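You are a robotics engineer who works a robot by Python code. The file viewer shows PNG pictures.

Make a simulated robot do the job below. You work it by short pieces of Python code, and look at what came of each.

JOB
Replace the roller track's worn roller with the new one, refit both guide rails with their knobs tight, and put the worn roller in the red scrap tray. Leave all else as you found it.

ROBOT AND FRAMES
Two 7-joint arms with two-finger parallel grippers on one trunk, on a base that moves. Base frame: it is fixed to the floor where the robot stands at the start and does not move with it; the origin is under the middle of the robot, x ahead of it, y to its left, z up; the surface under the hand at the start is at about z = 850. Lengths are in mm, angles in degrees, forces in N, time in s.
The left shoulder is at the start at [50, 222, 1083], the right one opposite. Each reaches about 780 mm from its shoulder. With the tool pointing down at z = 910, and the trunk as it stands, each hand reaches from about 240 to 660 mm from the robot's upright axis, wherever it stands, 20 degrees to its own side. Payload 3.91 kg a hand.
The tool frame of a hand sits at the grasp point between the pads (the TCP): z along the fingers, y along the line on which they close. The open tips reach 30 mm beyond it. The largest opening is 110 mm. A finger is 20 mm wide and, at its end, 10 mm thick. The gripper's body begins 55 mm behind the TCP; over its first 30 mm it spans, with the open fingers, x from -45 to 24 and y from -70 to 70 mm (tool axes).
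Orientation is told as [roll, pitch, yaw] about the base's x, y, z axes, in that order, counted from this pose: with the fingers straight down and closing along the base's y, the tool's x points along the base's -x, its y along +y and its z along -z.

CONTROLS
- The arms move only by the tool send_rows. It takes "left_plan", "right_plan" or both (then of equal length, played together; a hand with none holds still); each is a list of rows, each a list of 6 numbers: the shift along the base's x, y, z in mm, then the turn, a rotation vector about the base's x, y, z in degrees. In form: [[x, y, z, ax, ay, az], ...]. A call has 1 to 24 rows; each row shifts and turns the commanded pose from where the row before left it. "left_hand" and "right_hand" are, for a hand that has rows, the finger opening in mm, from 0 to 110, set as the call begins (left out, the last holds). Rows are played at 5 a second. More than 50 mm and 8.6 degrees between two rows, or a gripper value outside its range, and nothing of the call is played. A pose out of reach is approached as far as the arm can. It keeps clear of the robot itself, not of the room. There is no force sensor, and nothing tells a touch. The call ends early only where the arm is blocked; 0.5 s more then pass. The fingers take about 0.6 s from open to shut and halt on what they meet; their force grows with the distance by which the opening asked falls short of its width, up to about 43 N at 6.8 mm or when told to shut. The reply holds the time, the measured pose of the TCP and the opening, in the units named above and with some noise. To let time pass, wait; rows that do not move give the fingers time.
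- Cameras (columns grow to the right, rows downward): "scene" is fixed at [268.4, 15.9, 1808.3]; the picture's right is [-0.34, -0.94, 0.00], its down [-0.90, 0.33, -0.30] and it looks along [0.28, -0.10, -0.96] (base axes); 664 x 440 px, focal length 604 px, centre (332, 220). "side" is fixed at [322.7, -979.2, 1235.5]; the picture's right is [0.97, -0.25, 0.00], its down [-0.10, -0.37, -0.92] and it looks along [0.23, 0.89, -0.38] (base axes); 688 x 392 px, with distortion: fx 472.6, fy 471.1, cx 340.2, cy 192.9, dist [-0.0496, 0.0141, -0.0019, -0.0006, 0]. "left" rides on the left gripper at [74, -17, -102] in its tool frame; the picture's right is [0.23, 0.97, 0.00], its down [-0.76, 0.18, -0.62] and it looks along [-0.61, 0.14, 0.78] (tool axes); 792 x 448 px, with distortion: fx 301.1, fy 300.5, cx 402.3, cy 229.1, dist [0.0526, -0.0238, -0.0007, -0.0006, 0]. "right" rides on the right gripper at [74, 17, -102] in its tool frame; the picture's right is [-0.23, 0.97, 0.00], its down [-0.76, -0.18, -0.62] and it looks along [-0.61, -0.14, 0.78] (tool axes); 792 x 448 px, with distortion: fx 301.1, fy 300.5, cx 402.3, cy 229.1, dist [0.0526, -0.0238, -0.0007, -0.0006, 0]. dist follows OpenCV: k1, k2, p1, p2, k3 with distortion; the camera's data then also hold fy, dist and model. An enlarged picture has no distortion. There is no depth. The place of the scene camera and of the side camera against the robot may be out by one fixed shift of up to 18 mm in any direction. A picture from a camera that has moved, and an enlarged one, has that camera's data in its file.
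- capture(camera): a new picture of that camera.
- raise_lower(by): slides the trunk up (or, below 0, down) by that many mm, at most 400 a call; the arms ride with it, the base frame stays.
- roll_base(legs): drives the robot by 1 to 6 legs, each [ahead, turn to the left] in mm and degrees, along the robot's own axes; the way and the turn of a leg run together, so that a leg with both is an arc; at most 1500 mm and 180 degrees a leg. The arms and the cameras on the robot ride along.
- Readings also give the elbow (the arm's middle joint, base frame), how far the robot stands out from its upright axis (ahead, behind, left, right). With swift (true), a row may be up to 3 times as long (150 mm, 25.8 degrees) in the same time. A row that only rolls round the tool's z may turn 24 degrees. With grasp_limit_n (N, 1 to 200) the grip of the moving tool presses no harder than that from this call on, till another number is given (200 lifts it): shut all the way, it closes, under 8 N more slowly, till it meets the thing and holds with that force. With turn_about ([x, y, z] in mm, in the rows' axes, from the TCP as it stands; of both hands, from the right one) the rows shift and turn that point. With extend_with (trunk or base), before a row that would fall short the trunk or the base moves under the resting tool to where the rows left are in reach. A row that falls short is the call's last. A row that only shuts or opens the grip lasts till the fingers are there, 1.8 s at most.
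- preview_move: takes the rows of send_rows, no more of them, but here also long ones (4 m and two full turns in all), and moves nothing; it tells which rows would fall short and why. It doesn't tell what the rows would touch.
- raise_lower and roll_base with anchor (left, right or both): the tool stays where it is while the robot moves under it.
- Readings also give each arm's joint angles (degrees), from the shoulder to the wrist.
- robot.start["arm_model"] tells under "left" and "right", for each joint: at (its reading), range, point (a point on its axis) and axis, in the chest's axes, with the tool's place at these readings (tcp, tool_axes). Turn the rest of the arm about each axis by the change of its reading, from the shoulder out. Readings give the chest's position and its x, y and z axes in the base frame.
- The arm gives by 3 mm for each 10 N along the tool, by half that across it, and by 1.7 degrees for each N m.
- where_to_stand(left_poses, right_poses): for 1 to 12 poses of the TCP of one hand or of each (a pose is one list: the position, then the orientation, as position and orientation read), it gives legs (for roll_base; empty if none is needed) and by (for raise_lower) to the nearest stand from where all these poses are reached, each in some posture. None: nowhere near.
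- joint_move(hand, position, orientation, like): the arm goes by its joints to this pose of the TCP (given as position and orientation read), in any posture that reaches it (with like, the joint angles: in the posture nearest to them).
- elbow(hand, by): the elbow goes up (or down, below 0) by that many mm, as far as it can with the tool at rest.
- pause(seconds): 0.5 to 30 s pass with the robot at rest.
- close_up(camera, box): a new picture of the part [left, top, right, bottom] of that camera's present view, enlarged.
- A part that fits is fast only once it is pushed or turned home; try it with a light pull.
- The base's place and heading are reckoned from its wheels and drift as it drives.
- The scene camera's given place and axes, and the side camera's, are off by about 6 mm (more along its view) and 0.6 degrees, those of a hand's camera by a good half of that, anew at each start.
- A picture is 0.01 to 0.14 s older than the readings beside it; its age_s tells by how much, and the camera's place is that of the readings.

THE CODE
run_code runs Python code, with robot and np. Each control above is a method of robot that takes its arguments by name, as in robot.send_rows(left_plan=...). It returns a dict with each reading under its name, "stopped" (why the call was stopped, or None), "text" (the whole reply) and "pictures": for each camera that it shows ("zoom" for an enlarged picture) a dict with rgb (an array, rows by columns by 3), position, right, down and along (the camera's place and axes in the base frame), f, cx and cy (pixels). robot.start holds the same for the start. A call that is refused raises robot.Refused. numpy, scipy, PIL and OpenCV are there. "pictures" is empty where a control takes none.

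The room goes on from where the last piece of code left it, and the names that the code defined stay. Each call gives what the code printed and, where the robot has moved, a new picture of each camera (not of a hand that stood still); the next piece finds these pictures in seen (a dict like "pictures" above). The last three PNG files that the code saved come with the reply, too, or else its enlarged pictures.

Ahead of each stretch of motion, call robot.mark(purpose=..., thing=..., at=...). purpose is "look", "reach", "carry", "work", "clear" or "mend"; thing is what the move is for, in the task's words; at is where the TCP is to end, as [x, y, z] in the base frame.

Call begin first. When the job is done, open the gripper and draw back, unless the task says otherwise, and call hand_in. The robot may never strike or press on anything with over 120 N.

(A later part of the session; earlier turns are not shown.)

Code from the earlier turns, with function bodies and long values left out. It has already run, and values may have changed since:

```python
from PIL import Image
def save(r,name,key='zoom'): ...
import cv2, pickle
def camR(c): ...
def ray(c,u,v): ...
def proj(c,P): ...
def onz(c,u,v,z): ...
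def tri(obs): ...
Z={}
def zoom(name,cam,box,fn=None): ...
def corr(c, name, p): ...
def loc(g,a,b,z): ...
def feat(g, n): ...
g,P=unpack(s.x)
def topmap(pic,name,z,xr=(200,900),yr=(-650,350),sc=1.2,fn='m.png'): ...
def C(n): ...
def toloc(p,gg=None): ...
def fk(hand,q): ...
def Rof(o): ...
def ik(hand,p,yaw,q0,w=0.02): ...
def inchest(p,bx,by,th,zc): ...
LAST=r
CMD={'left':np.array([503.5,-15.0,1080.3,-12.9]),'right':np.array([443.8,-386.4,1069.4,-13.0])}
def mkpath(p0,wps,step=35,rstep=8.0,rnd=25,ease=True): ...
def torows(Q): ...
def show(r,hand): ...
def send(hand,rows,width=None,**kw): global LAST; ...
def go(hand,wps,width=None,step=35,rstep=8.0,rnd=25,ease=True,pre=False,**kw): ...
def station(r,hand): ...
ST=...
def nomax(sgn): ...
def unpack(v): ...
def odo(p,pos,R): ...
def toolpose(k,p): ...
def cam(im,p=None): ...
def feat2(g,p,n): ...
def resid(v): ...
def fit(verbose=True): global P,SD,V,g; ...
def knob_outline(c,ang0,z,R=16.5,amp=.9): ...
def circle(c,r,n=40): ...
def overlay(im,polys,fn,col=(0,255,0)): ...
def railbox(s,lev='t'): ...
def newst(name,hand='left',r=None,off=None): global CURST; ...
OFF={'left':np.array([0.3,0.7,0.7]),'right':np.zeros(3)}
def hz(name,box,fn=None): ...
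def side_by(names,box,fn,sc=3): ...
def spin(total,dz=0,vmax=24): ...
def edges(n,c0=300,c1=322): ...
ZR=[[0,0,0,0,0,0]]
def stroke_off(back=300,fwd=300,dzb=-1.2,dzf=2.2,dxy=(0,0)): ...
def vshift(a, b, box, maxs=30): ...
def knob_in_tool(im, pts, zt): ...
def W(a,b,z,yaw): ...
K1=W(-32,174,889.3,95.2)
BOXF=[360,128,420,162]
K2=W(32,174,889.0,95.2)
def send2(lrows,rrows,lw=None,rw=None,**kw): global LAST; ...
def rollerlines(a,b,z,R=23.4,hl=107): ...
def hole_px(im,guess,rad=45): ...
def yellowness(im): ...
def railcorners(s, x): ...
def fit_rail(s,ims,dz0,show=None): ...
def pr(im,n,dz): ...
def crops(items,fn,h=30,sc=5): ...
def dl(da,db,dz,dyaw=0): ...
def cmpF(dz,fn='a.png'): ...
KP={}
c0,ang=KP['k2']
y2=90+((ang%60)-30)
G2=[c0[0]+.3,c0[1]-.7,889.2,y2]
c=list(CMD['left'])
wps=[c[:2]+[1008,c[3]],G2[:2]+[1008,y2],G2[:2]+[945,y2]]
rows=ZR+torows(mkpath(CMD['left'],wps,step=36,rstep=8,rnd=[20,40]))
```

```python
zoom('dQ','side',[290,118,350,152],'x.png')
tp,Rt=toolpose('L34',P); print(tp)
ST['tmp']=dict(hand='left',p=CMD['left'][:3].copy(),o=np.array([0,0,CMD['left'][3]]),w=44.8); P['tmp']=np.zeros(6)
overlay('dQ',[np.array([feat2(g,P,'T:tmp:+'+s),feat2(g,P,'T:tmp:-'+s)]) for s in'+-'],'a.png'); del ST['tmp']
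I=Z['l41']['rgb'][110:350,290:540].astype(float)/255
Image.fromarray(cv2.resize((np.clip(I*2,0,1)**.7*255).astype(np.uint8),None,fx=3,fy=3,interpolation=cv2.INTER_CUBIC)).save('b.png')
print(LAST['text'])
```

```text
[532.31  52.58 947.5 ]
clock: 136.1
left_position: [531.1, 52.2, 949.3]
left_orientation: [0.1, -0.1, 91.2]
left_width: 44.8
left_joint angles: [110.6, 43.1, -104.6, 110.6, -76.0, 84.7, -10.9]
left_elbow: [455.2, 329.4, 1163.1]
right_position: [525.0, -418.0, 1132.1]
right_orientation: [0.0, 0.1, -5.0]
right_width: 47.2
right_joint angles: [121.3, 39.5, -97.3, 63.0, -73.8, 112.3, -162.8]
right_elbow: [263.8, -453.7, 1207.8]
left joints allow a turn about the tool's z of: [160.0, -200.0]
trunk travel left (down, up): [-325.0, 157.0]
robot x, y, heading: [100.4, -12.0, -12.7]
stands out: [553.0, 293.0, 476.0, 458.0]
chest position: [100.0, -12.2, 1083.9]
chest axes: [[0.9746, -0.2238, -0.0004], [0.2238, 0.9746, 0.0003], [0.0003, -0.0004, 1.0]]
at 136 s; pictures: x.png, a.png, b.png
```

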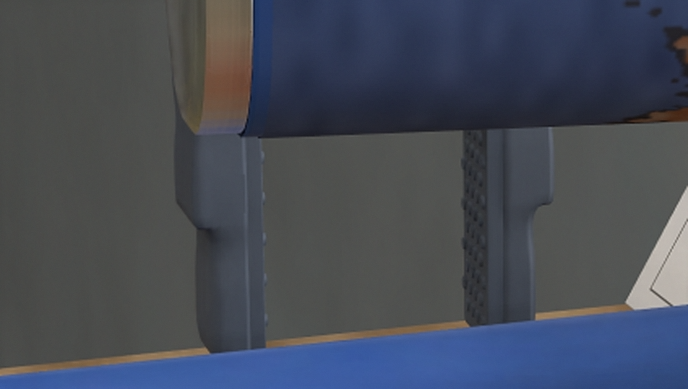

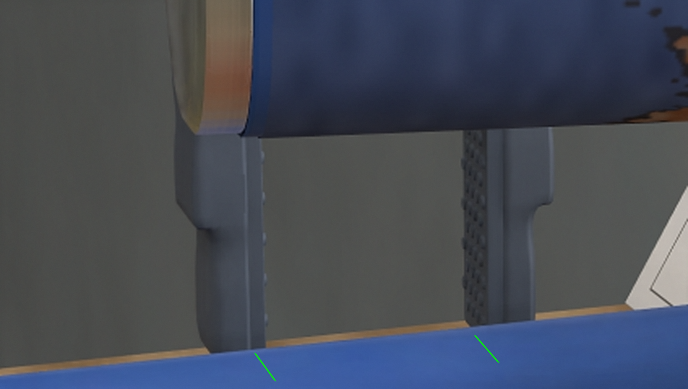

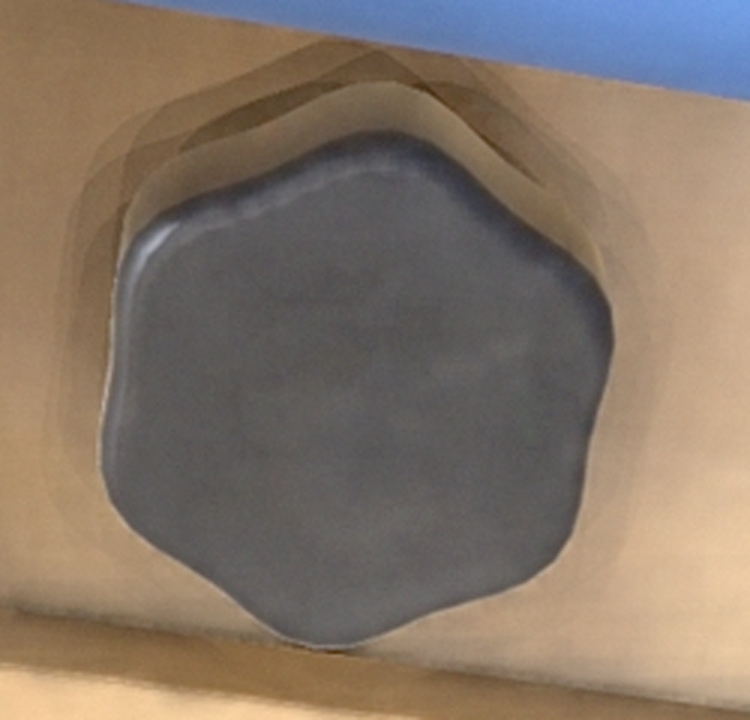

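```python
CMD['left']=CMD['left']+[-1.7,0.3,4.0,0]; OFF['left']=np.zeros(3)
pts=[(420.7,153.7),(494,215),(474,299),(396.7,326),(324.3,273.3),(337.7,185)]
q=knob_in_tool('l41',pts,949.2-(g['z0']+24.3)); d=q-q.mean(0); print(q.mean(0),np.hypot(d[:,0],d[:,1]),np.degrees(np.angle(np.exp(6j*np.arctan2(d[:,1],d[:,0])).mean()))/6)
# reference: knob as held during the unscrewing
q2=knob_in_tool('l9',[(408,331),(507,304),(308,255),(535,195),(440,135),(335,160)],14.7); print(q2.mean(0))
off=Rof([0,0,CMD['left'][3]])@q.mean(0); print('base offset',off)
tgt=[CMD['left'][0]+off[0],CMD['left'][1]+off[1],g['z0']+25.3+13.9,CMD['left'][3]]; print(tgt)
r=go('left',[tgt[:2]+[930,tgt[3]],tgt],step=16,rnd=5)
newst('L35'); hz('l42',[270,120,530,267],'a.png')
r=send('left',ZR,width=0)
newst('L36'); hz('l43',[270,120,530,267],'b.png')
```

```text
[-0.09 -1.58 74.47] [17.27 17.22 17.44 17.41 17.43 17.38] -3.4607735313417063
[-0.37  0.13 14.7 ]
base offset [  1.58   0.13 -74.47]
[np.float64(533.1003565351245), np.float64(52.68921231625774), np.float64(889.6321264222764), np.float64(91.22027709771014)]
left t 137.6 cmd [533.1   52.69 889.63  91.22] err [ 2.5   0.01 -0.63 -0.02] rp [0.1, -0.1] w 44.8 q [105.0, 42.5, -109.2, 111.1, -82.7, 77.9, -10.0] chest z 1083.7 stopped None
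left t 138.3 cmd [533.1   52.69 889.63  91.22] err [ 1.2   0.41 -1.93 -0.02] rp [0.1, -0.1] w 32.9 q [104.9, 42.5, -109.2, 111.2, -82.8, 77.9, -9.9] chest z 1083.7 stopped None
at 138 s; pictures: scene, left, side, a.png, b.png
```

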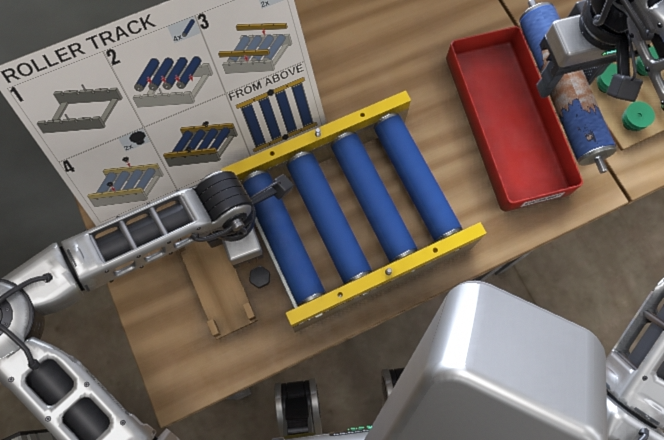

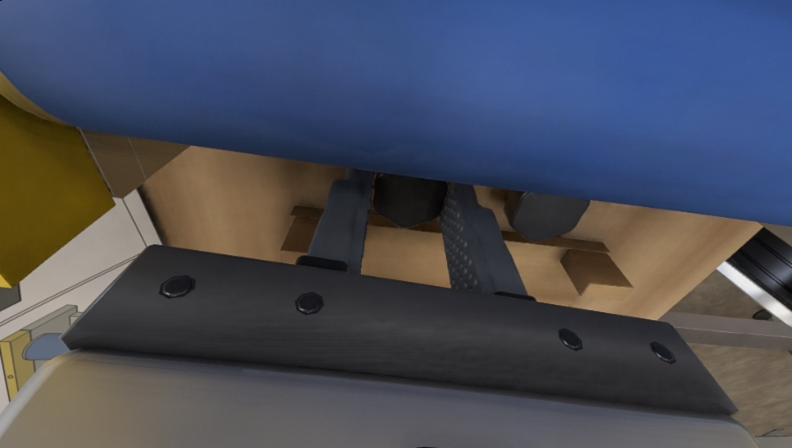

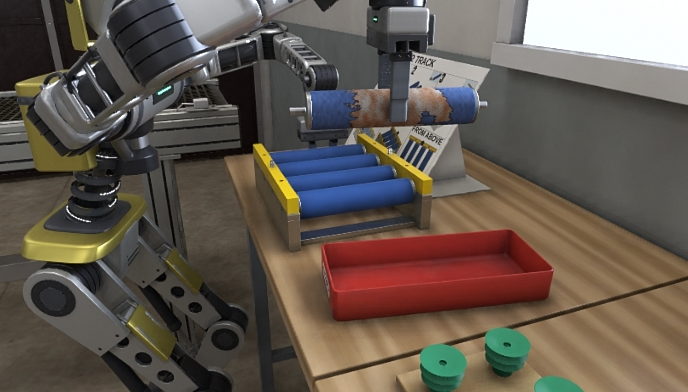

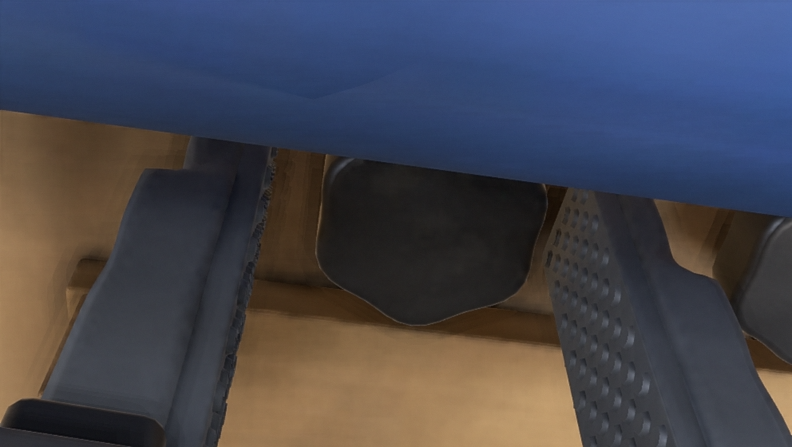

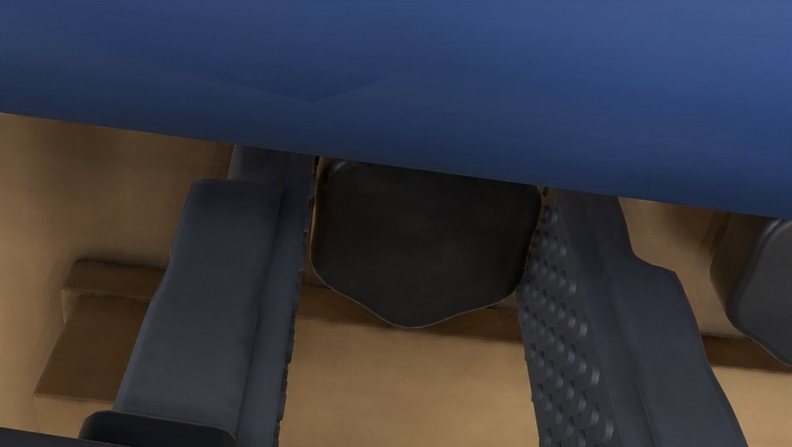

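```python
c=CMD['left'].copy(); c[2]+=5
FS=[637.6,-113.2,1004,289.9]
wps=[list(c[:2])+[960,c[3]],list(c[:2])+[1014,c[3]+8],FS[:2]+[1014,FS[3]],FS]
rows=[[0,0,5,0,0,0]]+torows(mkpath(c,wps,step=32,rstep=14,rnd=[10,30,5]))
print(len(rows),robot.preview_move(left_plan=rows)['text'])
robot.mark(purpose='carry',thing='far guide rail knob',at=[638,-113,991])
r=send('left',rows,swift=True)
newst('L37'); hz('l44',[330,120,490,240],'a.png')
zoom('dR','side',[360,120,420,162],'b.png'); zoom('sR','scene',[280,95,360,148],'c.png')
```

```text
20 every row is in reach
left t 142.9 cmd [ 637.6 -113.2 1004.   289.9] err [ 1.  -1.3 -0.1 -0.1] rp [-0.1, 0.1] w 32.9 q [116.2, -1.2, -122.2, 49.5, -49.2, 85.3, 164.0] chest z 1082.7 stopped None
at 143 s; pictures: scene, left, side, a.png, b.png, c.png
```

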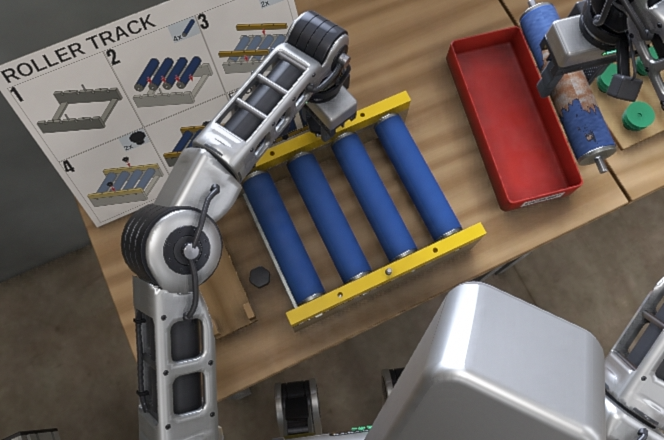

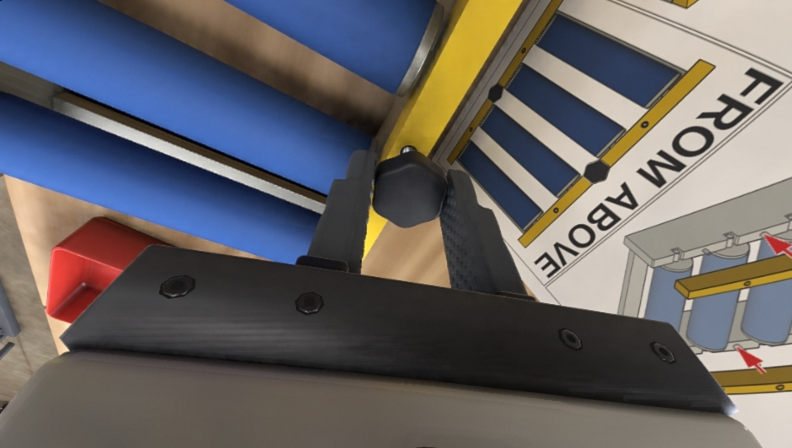

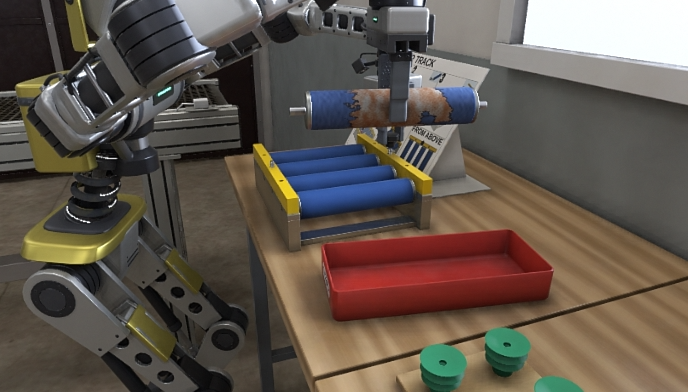

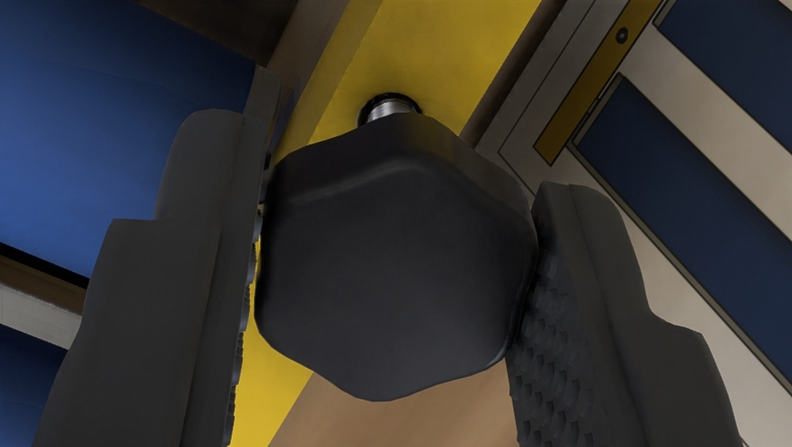

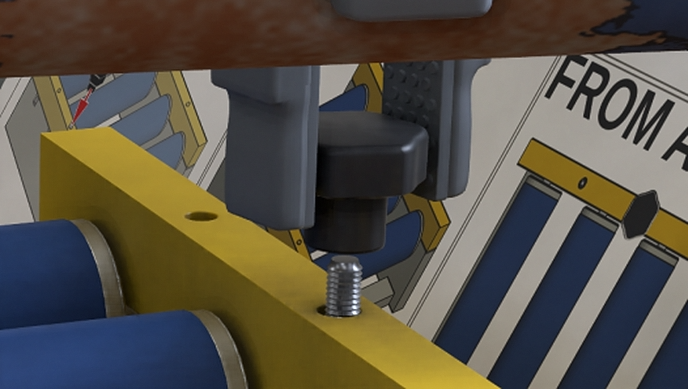

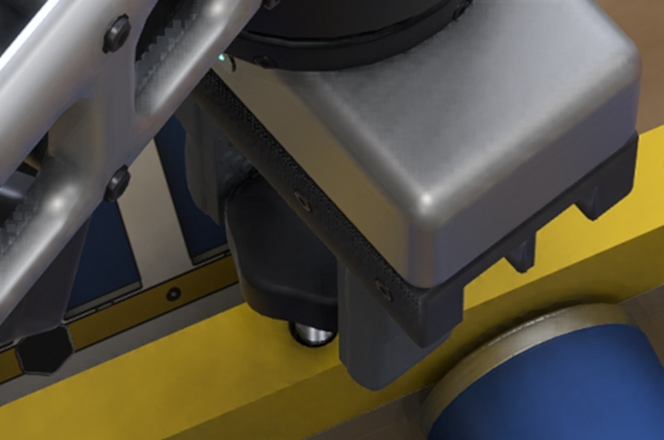

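```python
def bright(im,fn,polys=(),gam=.55,box=None,sc=1):
    I=((Z[im]['rgb']/255.)**gam*255).astype(np.uint8); box=box or [0,0,I.shape[1],I.shape[0]]
    I=cv2.resize(I[box[1]:box[3],box[0]:box[2]],None,fx=sc,fy=sc,interpolation=cv2.INTER_CUBIC); c=cam(im)
    for pl in polys:
        uv=(proj(c,pl)-box[:2]+.5)*sc-.5; cv2.polylines(I,[np.round(uv*16).astype(np.int32)],False,(0,255,0),1,cv2.LINE_AA,4)
    Image.fromarray(I).save(fn)
def knobmodel(xy,zb,ang):
    return [knob_outline(xy,ang,zb+24.3),knob_outline(xy,ang,zb+13.6),circle([xy[0],xy[1],zb],9)]
def studmodel(xy): return [circle([xy[0],xy[1],g['zt']],4),circle([xy[0],xy[1],g['zt']+11.9],3)]
sf=feat(g,'FCht'); zb=1004-39.2
bright('sR','a.png',knobmodel(sf,zb,289.9)+studmodel(sf),box=[190,150,420,400],sc=3)
bright('dR','b.png',knobmodel(sf,zb,289.9)+studmodel(sf),box=[230,90,480,340],sc=3)
bright('l44','c.png',knobmodel(sf,zb,289.9)+studmodel(sf),box=[220,60,580,420],sc=2)
print(sf,toolpose('L37',P)[0])
```

```text
[ 638.42 -113.1   947.62] [ 638.1  -113.85 1003.95]
at 143 s; pictures: a.png, b.png, c.png
```

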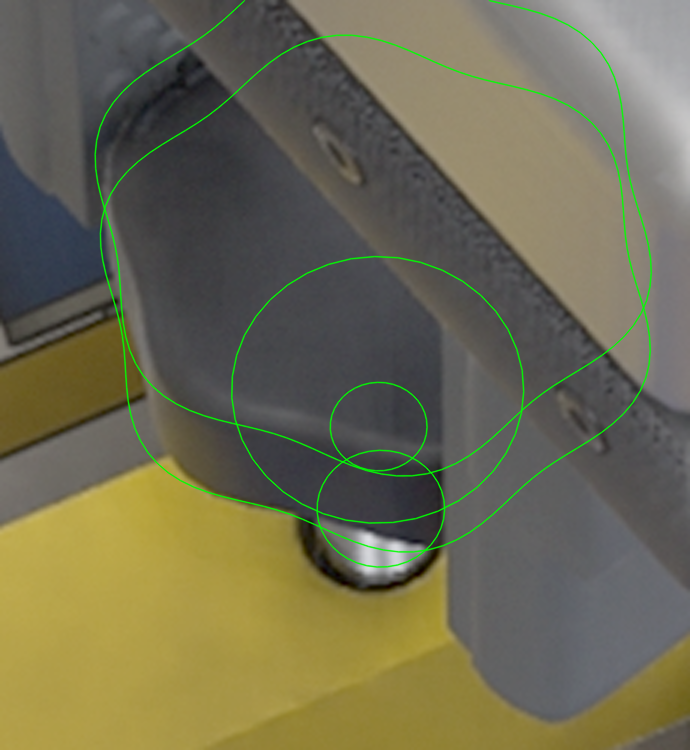

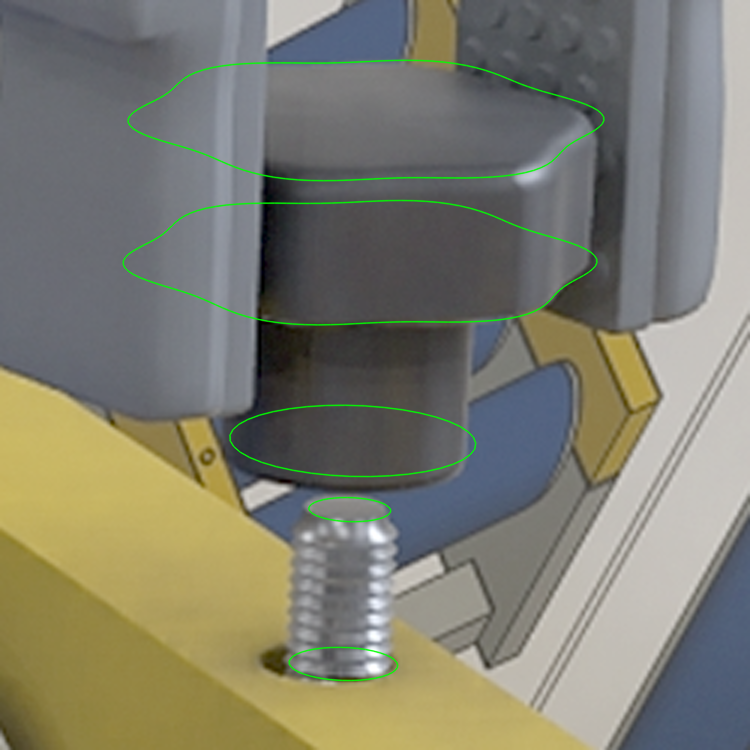

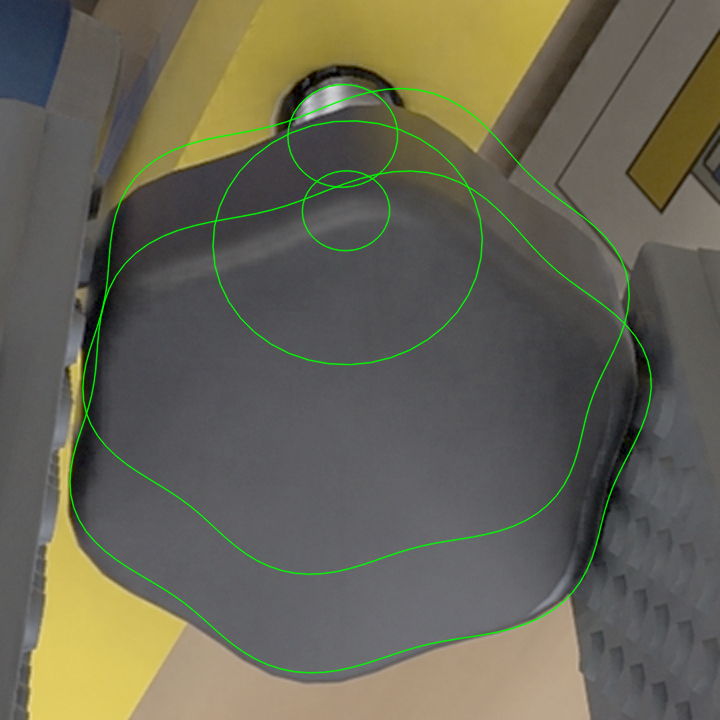

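```python
r=send('left',[dl(0,.9,-1.5),dl(0,0,-2.5),dl(0,0,-3),dl(0,0,-3),dl(0,0,-2.5),dl(0,0,-2)])
zoom('dS','side',BOXF,'a.png'); print(edges('dG',332,354)); print(edges('dS',332,354))
newst('L38'); hz('l45',[330,120,490,240],'b.png')
```

```text
left t 144.4 cmd [ 637.52 -112.3   989.5   289.9 ] err [ 2.28 -1.6   1.   -0.2 ] rp [0.2, -0.1] w 32.8 q [115.5, -0.4, -122.6, 51.6, -49.9, 83.2, 164.6] chest z 1082.8 stopped None
[(np.float64(25.3), -26), (np.float64(127.9), 30), (np.float64(179.1), 10), (np.float64(188.2), -12), (np.float64(241.5), -14), (np.float64(303.0), -11), (np.float64(307.1), 65), (np.float64(320.5), 9), (np.float64(328.7), -9), (np.float64(336.5), -11)]
[(np.float64(25.4), -27), (np.float64(109.0), 18), (np.float64(155.0), -9), (np.float64(220.8), -11), (np.float64(283.3), -12), (np.float64(286.6), -8), (np.float64(290.6), 31), (np.float64(293.9), -15), (np.float64(299.7), 31), (np.float64(306.2), 16), (np.float64(336.1), -8)]
at 144 s; pictures: scene, left, side, a.png, b.png
```

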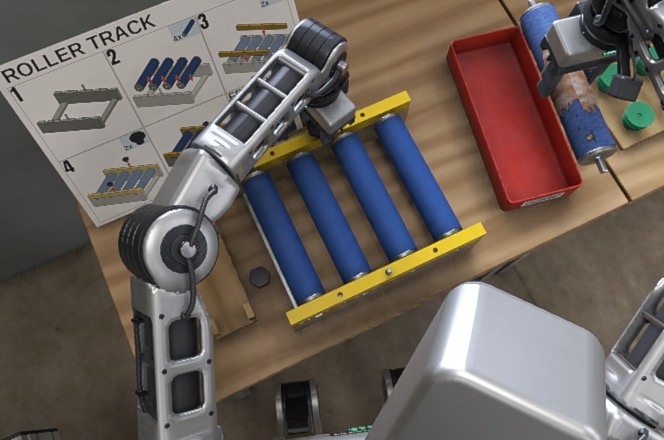

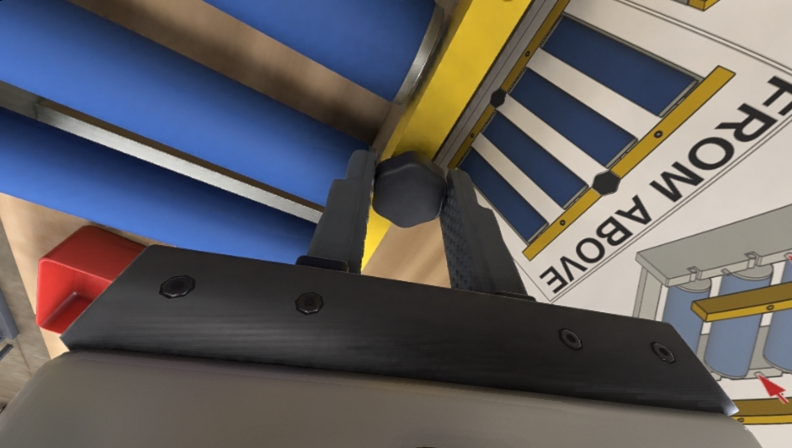

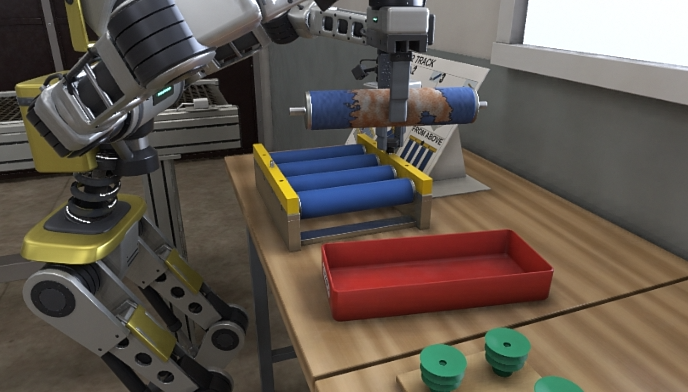

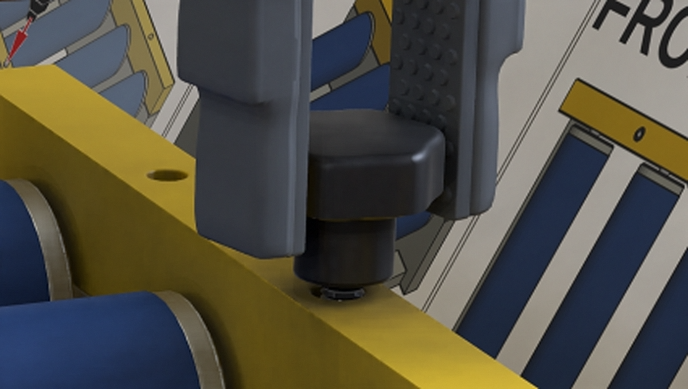

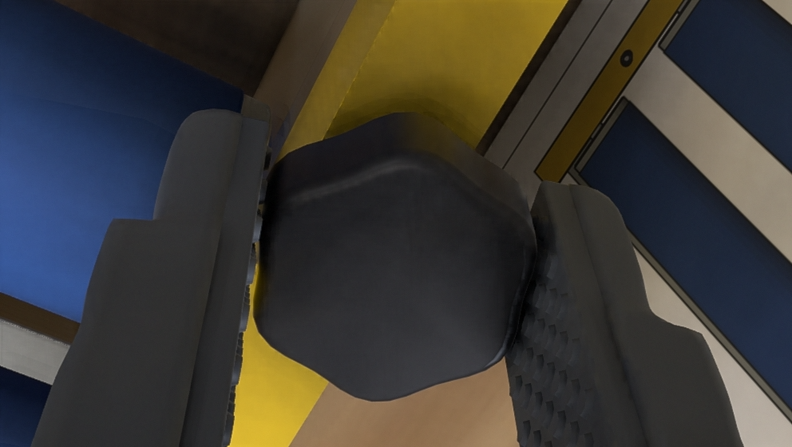

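```python
robot.mark(purpose='work',thing='far guide rail knob',at=[638,-113,986])
rows=[[0,0,-.3,0,0,-5],[0,0,-.2,0,0,-10]]+spin(-285,dz=-1.0)
r=send('left',rows)
zoom('dT','side',BOXF,'a.png'); print(edges('dT',332,354))
newst('L39'); hz('l46',[330,120,490,240],'b.png')
```

```text
left t 147.8 cmd [ 637.52 -112.3   988.    -10.1 ] err [ 0.58 -0.7   1.2   0.2 ] rp [0.1, 0.2] w 32.8 q [103.9, 3.5, -96.4, 51.2, -75.8, 94.5, -129.5] chest z 1083.1 stopped None
[(np.float64(118.8), -13), (np.float64(273.5), -28), (np.float64(289.0), -10), (np.float64(294.4), -10), (np.float64(299.4), 24), (np.float64(305.8), 16)]
at 148 s; pictures: scene, left, side, a.png, b.png
```

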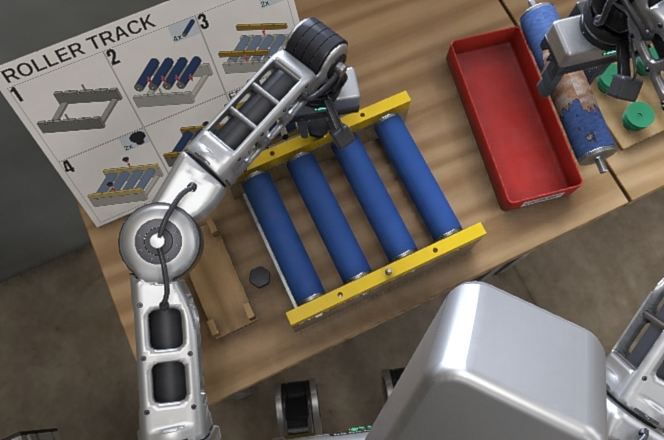

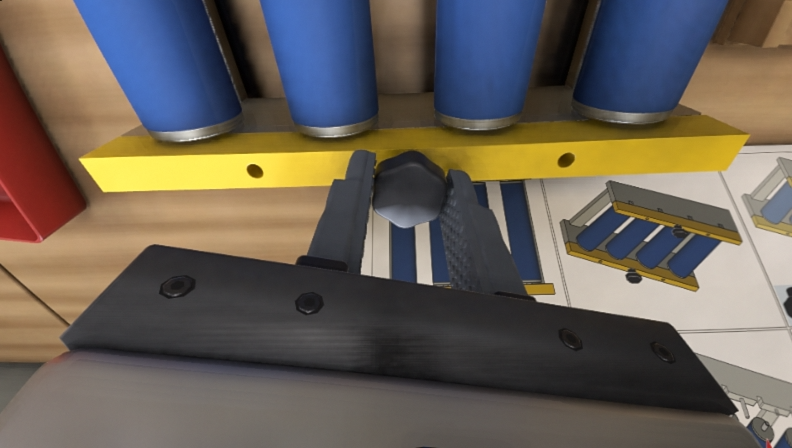

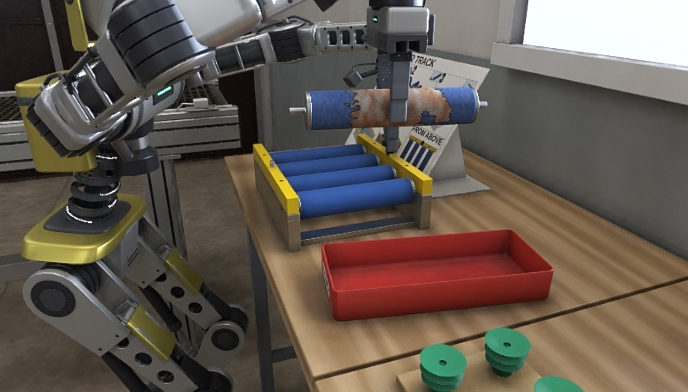

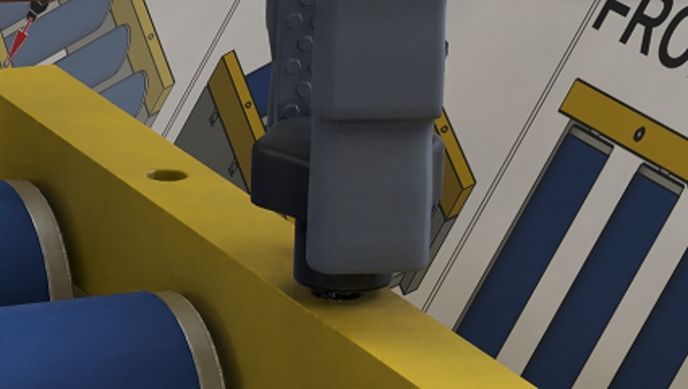

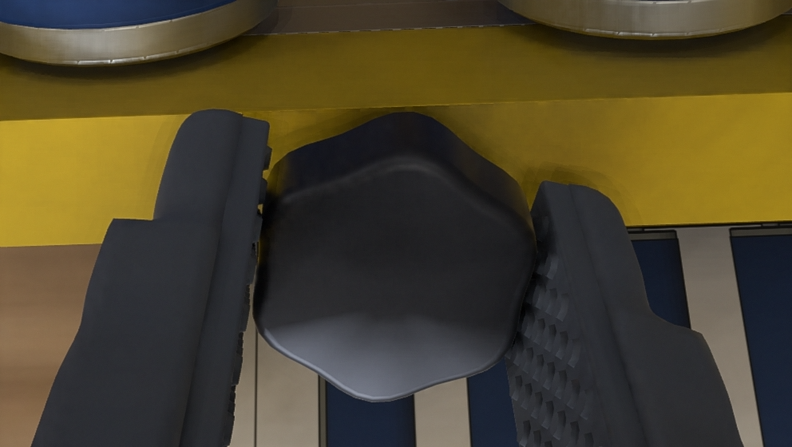

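```python
def stroke_on(back=300,fwd=300,dzb=0,dxy=(0,0)):
    rows=spin(back,dz=dzb); rows[1][0]+=dxy[0]; rows[1][1]+=dxy[1]
    send('left',ZR+rows,width=45)
    return send('left',ZR+spin(-fwd,dz=-1.25*fwd/360),width=0)
for i in range(2):
    r=stroke_on(dzb=(0.3 if i==0 else 0))
    zoom('dT','side',BOXF,'a.png'); print(edges('dT',332,354)); print(edges('dT',262,285))
newst('L40'); hz('l47',[330,120,490,240],'b.png'); print(edges('dG',262,285))
```

```text
left t 151.6 cmd [ 637.52 -112.3   988.3   289.9 ] err [ 0.78 -0.4  -2.3   0.2 ] rp [-0.2, 0.1] w 44.8 q [115.5, -0.6, -123.6, 51.9, -49.0, 82.6, 164.8] chest z 1083.5 stopped None
left t 155.3 cmd [ 637.52 -112.3   987.26  -10.1 ] err [ 0.28 -1.   -1.96 -0.2 ] rp [0.0, 0.1] w 32.9 q [103.7, 3.9, -97.1, 52.1, -75.4, 93.5, -129.5] chest z 1084.2 stopped None
[(np.float64(138.6), -13), (np.float64(293.2), -39), (np.float64(299.4), 17), (np.float64(306.2), 14)]
[(np.float64(64.7), -20), (np.float64(116.5), 8), (np.float64(162.3), -8), (np.float64(214.3), 27), (np.float64(222.7), 40)]
left t 159.0 cmd [ 637.52 -112.3   987.26  289.9 ] err [ 1.18  0.2  -2.36  0.  ] rp [0.2, 0.1] w 44.6 q [114.7, -0.1, -121.7, 52.0, -51.3, 83.2, 165.5] chest z 1083.0 stopped None
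left t 162.6 cmd [ 637.52 -112.3   986.22  -10.1 ] err [ 1.38 -1.9  -0.62 -0.2 ] rp [0.0, 0.0] w 32.9 q [103.6, 3.8, -96.2, 52.0, -76.1, 94.2, -129.3] chest z 1080.2 stopped None
[(np.float64(146.3), -14), (np.float64(300.5), -37), (np.float64(304.2), 29), (np.float64(308.2), 11)]
[(np.float64(65.5), -9), (np.float64(168.0), -8), (np.float64(220.3), 19), (np.float64(229.6), 42)]
[(np.float64(56.5), -27), (np.float64(111.2), 14), (np.float64(121.2), -20), (np.float64(134.6), 19), (np.float64(171.4), -8), (np.float64(227.2), 54)]
at 163 s; pictures: scene, left, side, a.png, b.png
```

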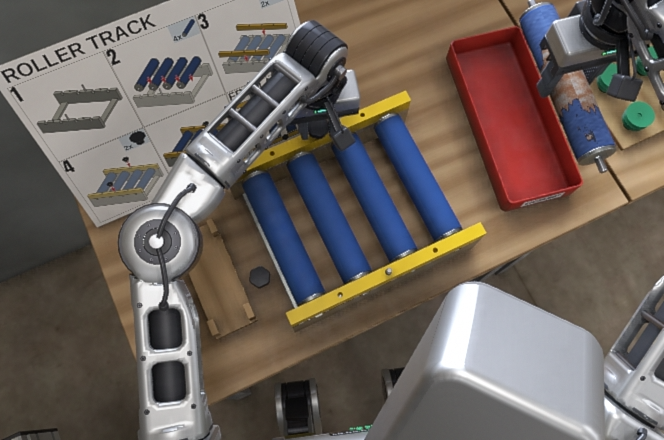

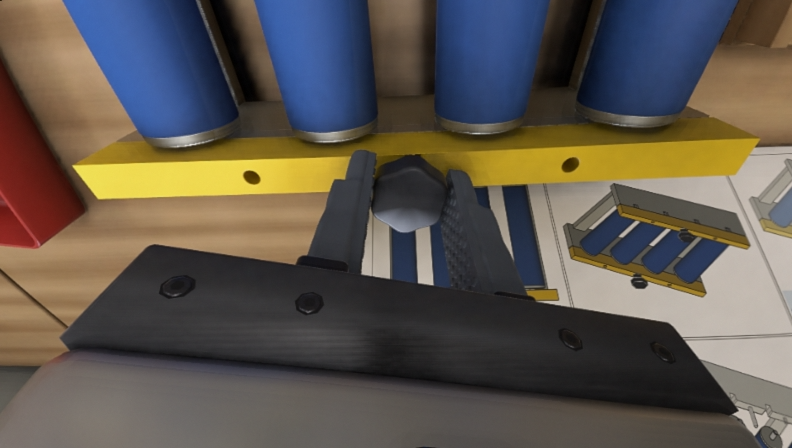

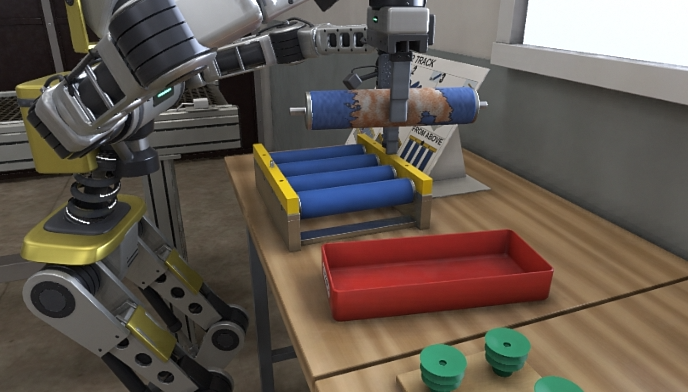

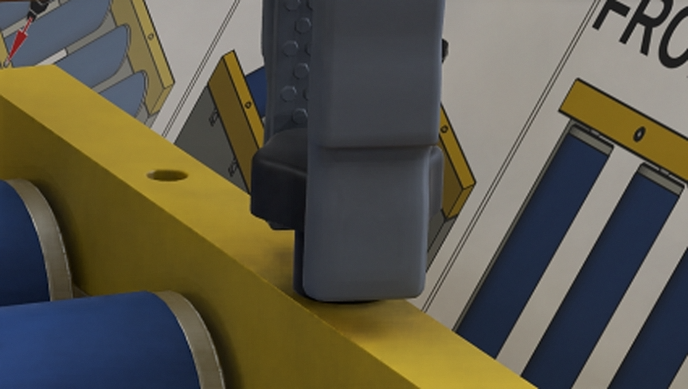

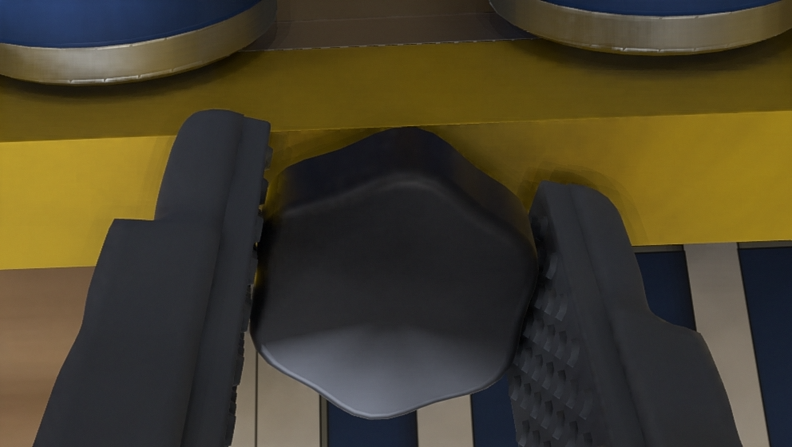

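```python
send('left',ZR+spin(240,dz=1.2),width=45)
r=send('left',ZR+[[0,0,-.5*a/150,0,0,-a] for a in(12,24,24,24,22,18,13,8,5)],width=0)
zoom('dT','side',BOXF,'a.png'); print(edges('dT',332,354))
newst('L41'); hz('l48',[330,120,490,240],'b.png')
```

```text
left t 165.6 cmd [ 637.52 -112.3   987.42  229.9 ] err [ 0.98 -2.4  -3.42  0.1 ] rp [-0.1, 0.2] w 44.5 q [111.8, 1.2, -115.4, 51.8, -57.8, 85.6, 107.3] chest z 1084.3 stopped None
left t 168.3 cmd [ 637.52 -112.3   986.92   79.9 ] err [ 0.88 -2.1  -3.42 -0.3 ] rp [-0.1, 0.1] w 32.9 q [106.5, 3.5, -102.7, 52.2, -69.9, 91.0, -40.3] chest z 1081.5 stopped None
[(np.float64(25.4), -26), (np.float64(127.5), 14), (np.float64(174.6), -9), (np.float64(240.7), -10), (np.float64(302.6), -11), (np.float64(306.4), 45), (np.float64(310.9), 10)]
at 168 s; pictures: scene, left, side, a.png, b.png
```

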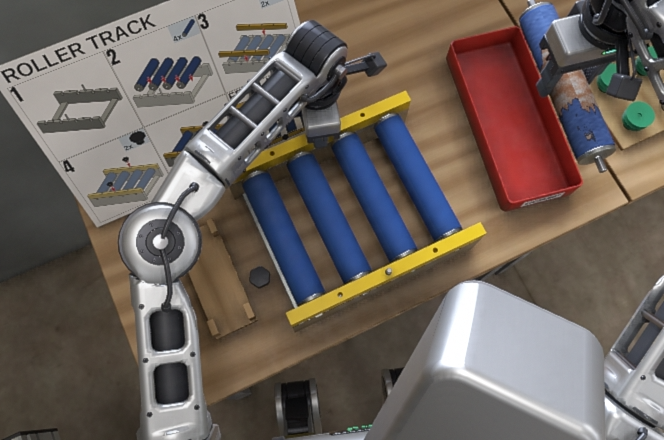

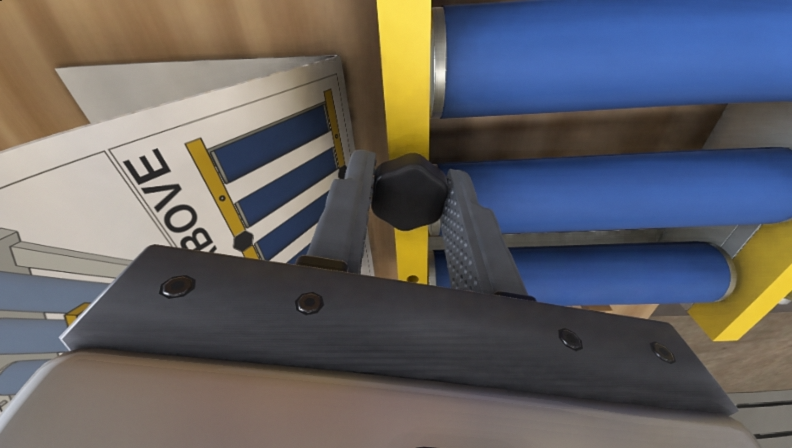

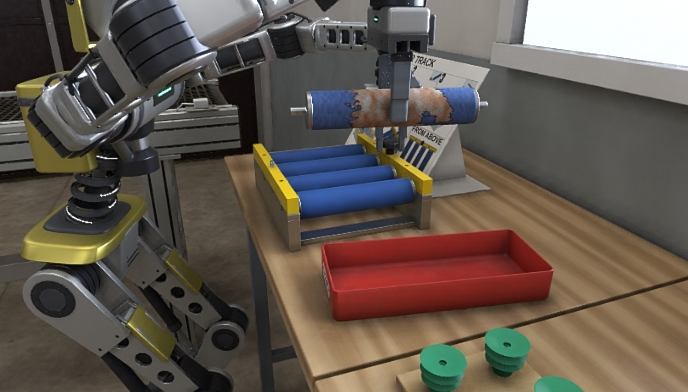

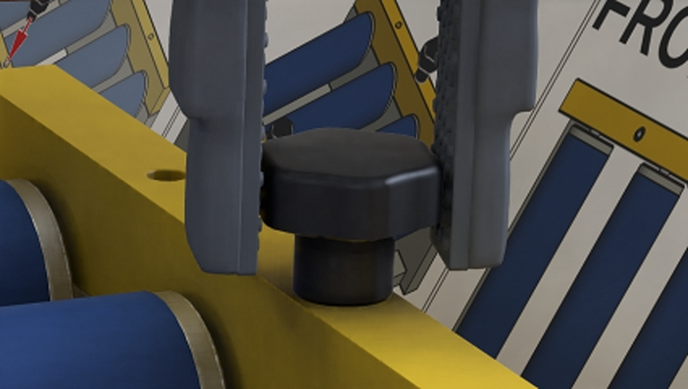

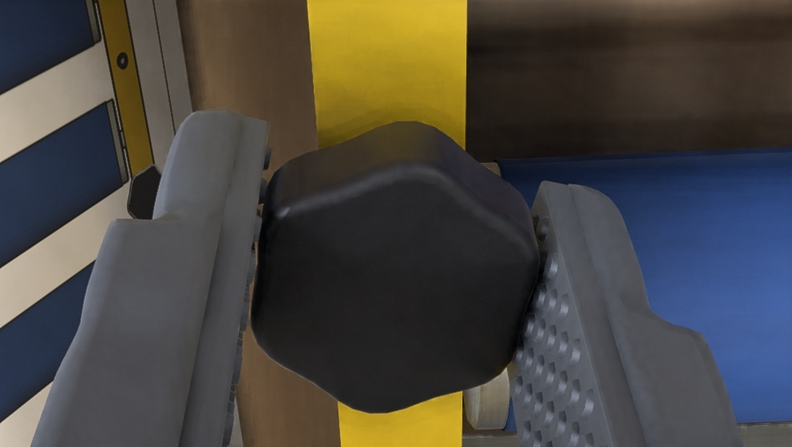

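```python
def lag(r): return (r['left_orientation'][2]-CMD['left'][3]+180)%360-180
for a in(24,10,10,10):
    r=send('left',[[0,0,0,0,0,-a/3]]*3)
    if lag(r)>.6 or r['left_width']>33.5: break
zoom('dT','side',BOXF,'a.png'); print(edges('dT',332,354))
newst('L42'); hz('l49',[330,120,490,240],'b.png')
```

```text
left t 169.3 cmd [ 637.52 -112.3   986.92   55.9 ] err [ 1.88 -1.6  -2.32 -0.2 ] rp [0.0, 0.3] w 32.9 q [105.5, 3.5, -100.7, 51.9, -71.8, 92.0, -64.1] chest z 1081.5 stopped None
left t 170.1 cmd [ 637.52 -112.3   986.92   45.9 ] err [ 1.88 -1.6  -2.42  0.3 ] rp [0.1, 0.3] w 32.9 q [105.2, 3.5, -100.0, 51.7, -72.4, 92.4, -73.5] chest z 1081.5 stopped None
left t 170.9 cmd [ 637.52 -112.3   986.92   35.9 ] err [ 1.88 -1.6  -2.42  0.4 ] rp [0.0, 0.1] w 32.9 q [104.9, 3.6, -99.2, 51.9, -73.2, 92.7, -83.3] chest z 1081.5 stopped None
left t 171.8 cmd [ 637.52 -112.3   986.92   25.9 ] err [ 1.78 -1.6  -2.42  0.9 ] rp [0.0, -0.1] w 32.9 q [104.6, 3.6, -98.6, 51.9, -74.0, 93.0, -92.7] chest z 1081.5 stopped None
[(np.float64(25.4), -26), (np.float64(129.1), 24), (np.float64(177.0), 15), (np.float64(180.3), -11), (np.float64(187.1), -9), (np.float64(240.7), -9), (np.float64(303.1), -8), (np.float64(307.2), 31), (np.float64(313.2), 8), (np.float64(319.2), 12)]
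at 172 s; pictures: scene, left, side, a.png, b.png
```

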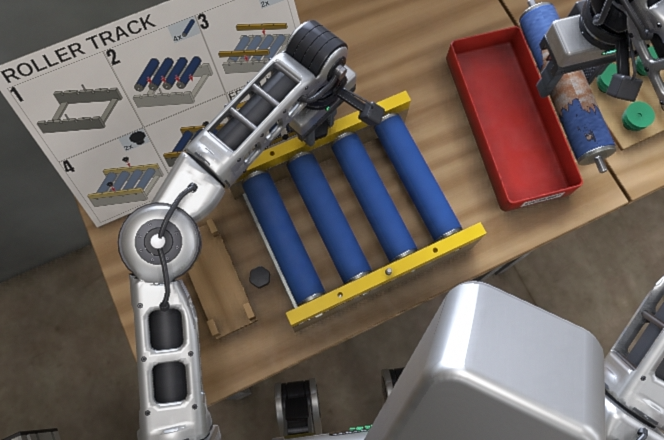

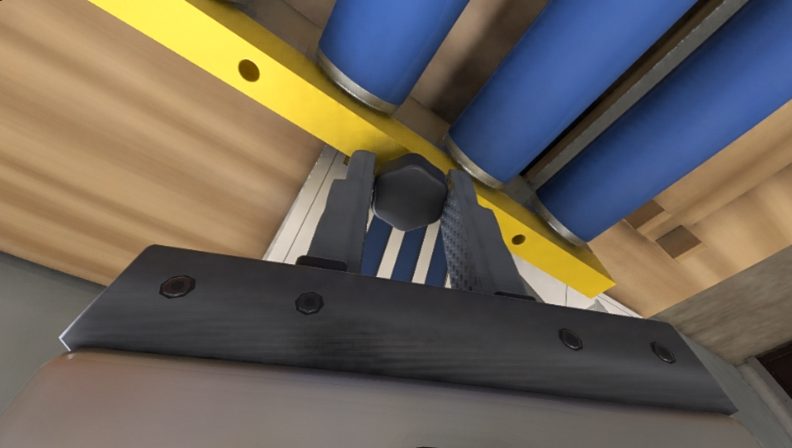

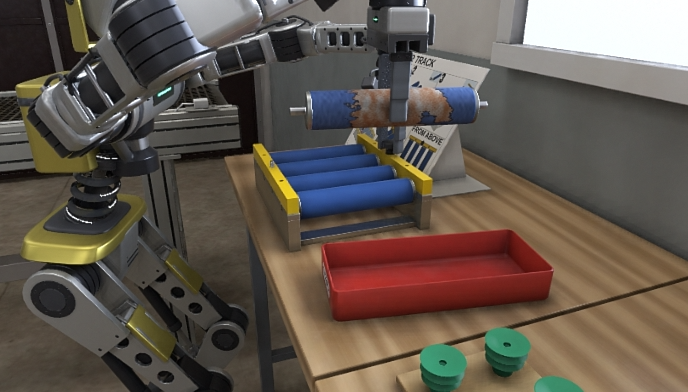

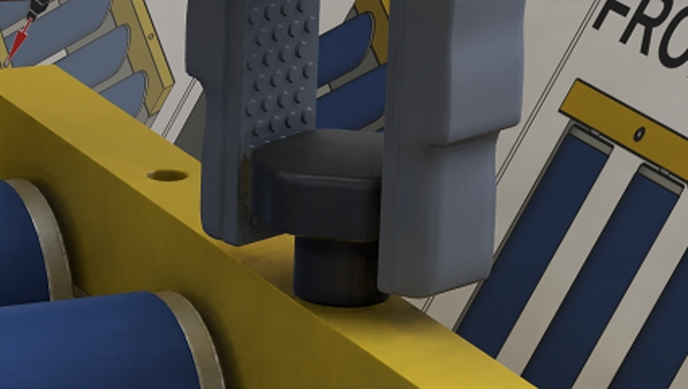

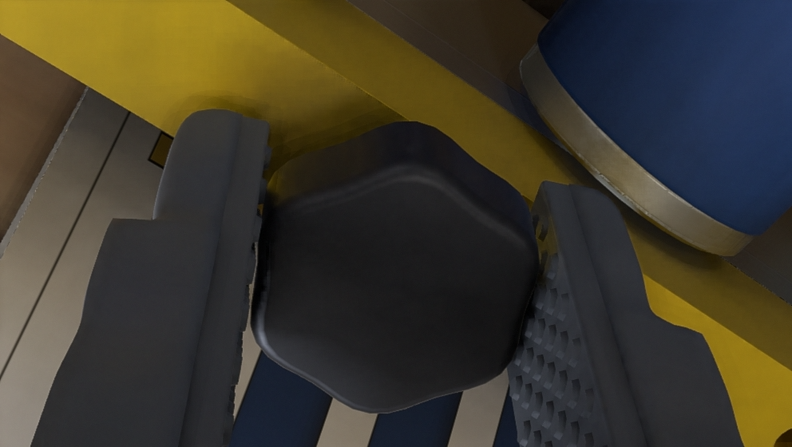

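```python
for a in(6,6,6):
    l0=lag(LAST); r=send('left',[[0,0,0,0,0,-a/3]]*3)
    if lag(r)-l0>1.0 or r['left_width']>33.5: break
zoom('dT','side',BOXF,'a.png'); print(edges('dT',332,354))
newst('L43'); hz('l50',[330,120,490,240],'b.png')
zoom('sN2','scene',[280,205,490,344],'x.png'); zoom('dRN2','side',[235,135,335,255],'x.png'); print(fit_rail(-1,['sN2','dRN2'],0))
```

```text
left t 173.1 cmd [ 637.52 -112.3   986.92   19.9 ] err [ 1.78 -1.5  -2.32  0.8 ] rp [-0.1, 0.0] w 32.9 q [104.4, 3.8, -98.2, 52.1, -74.3, 93.1, -98.6] chest z 1081.5 stopped None
left t 173.9 cmd [ 637.52 -112.3   986.92   13.9 ] err [ 1.68 -1.5  -2.32  1.5 ] rp [-0.2, 0.1] w 32.9 q [104.2, 4.0, -97.8, 52.3, -74.7, 93.1, -103.8] chest z 1081.5 stopped None
left t 174.7 cmd [ 637.52 -112.3   986.92    7.9 ] err [ 1.78 -1.4  -2.22  1.5 ] rp [-0.3, 0.2] w 32.8 q [104.0, 3.9, -97.3, 52.0, -74.9, 93.4, -109.9] chest z 1081.5 stopped None
[(np.float64(63.3), -9), (np.float64(105.2), 8), (np.float64(108.7), -12), (np.float64(178.5), 10), (np.float64(182.2), -9), (np.float64(292.3), -10), (np.float64(307.2), 32), (np.float64(320.8), 11)]
(array([ 0.69,  1.71, -0.11,  2.21,  0.23, -0.1 ]), 183, np.float64(0.4570533711991423))
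at 175 s; pictures: scene, left, side, a.png, b.png, x.png
```

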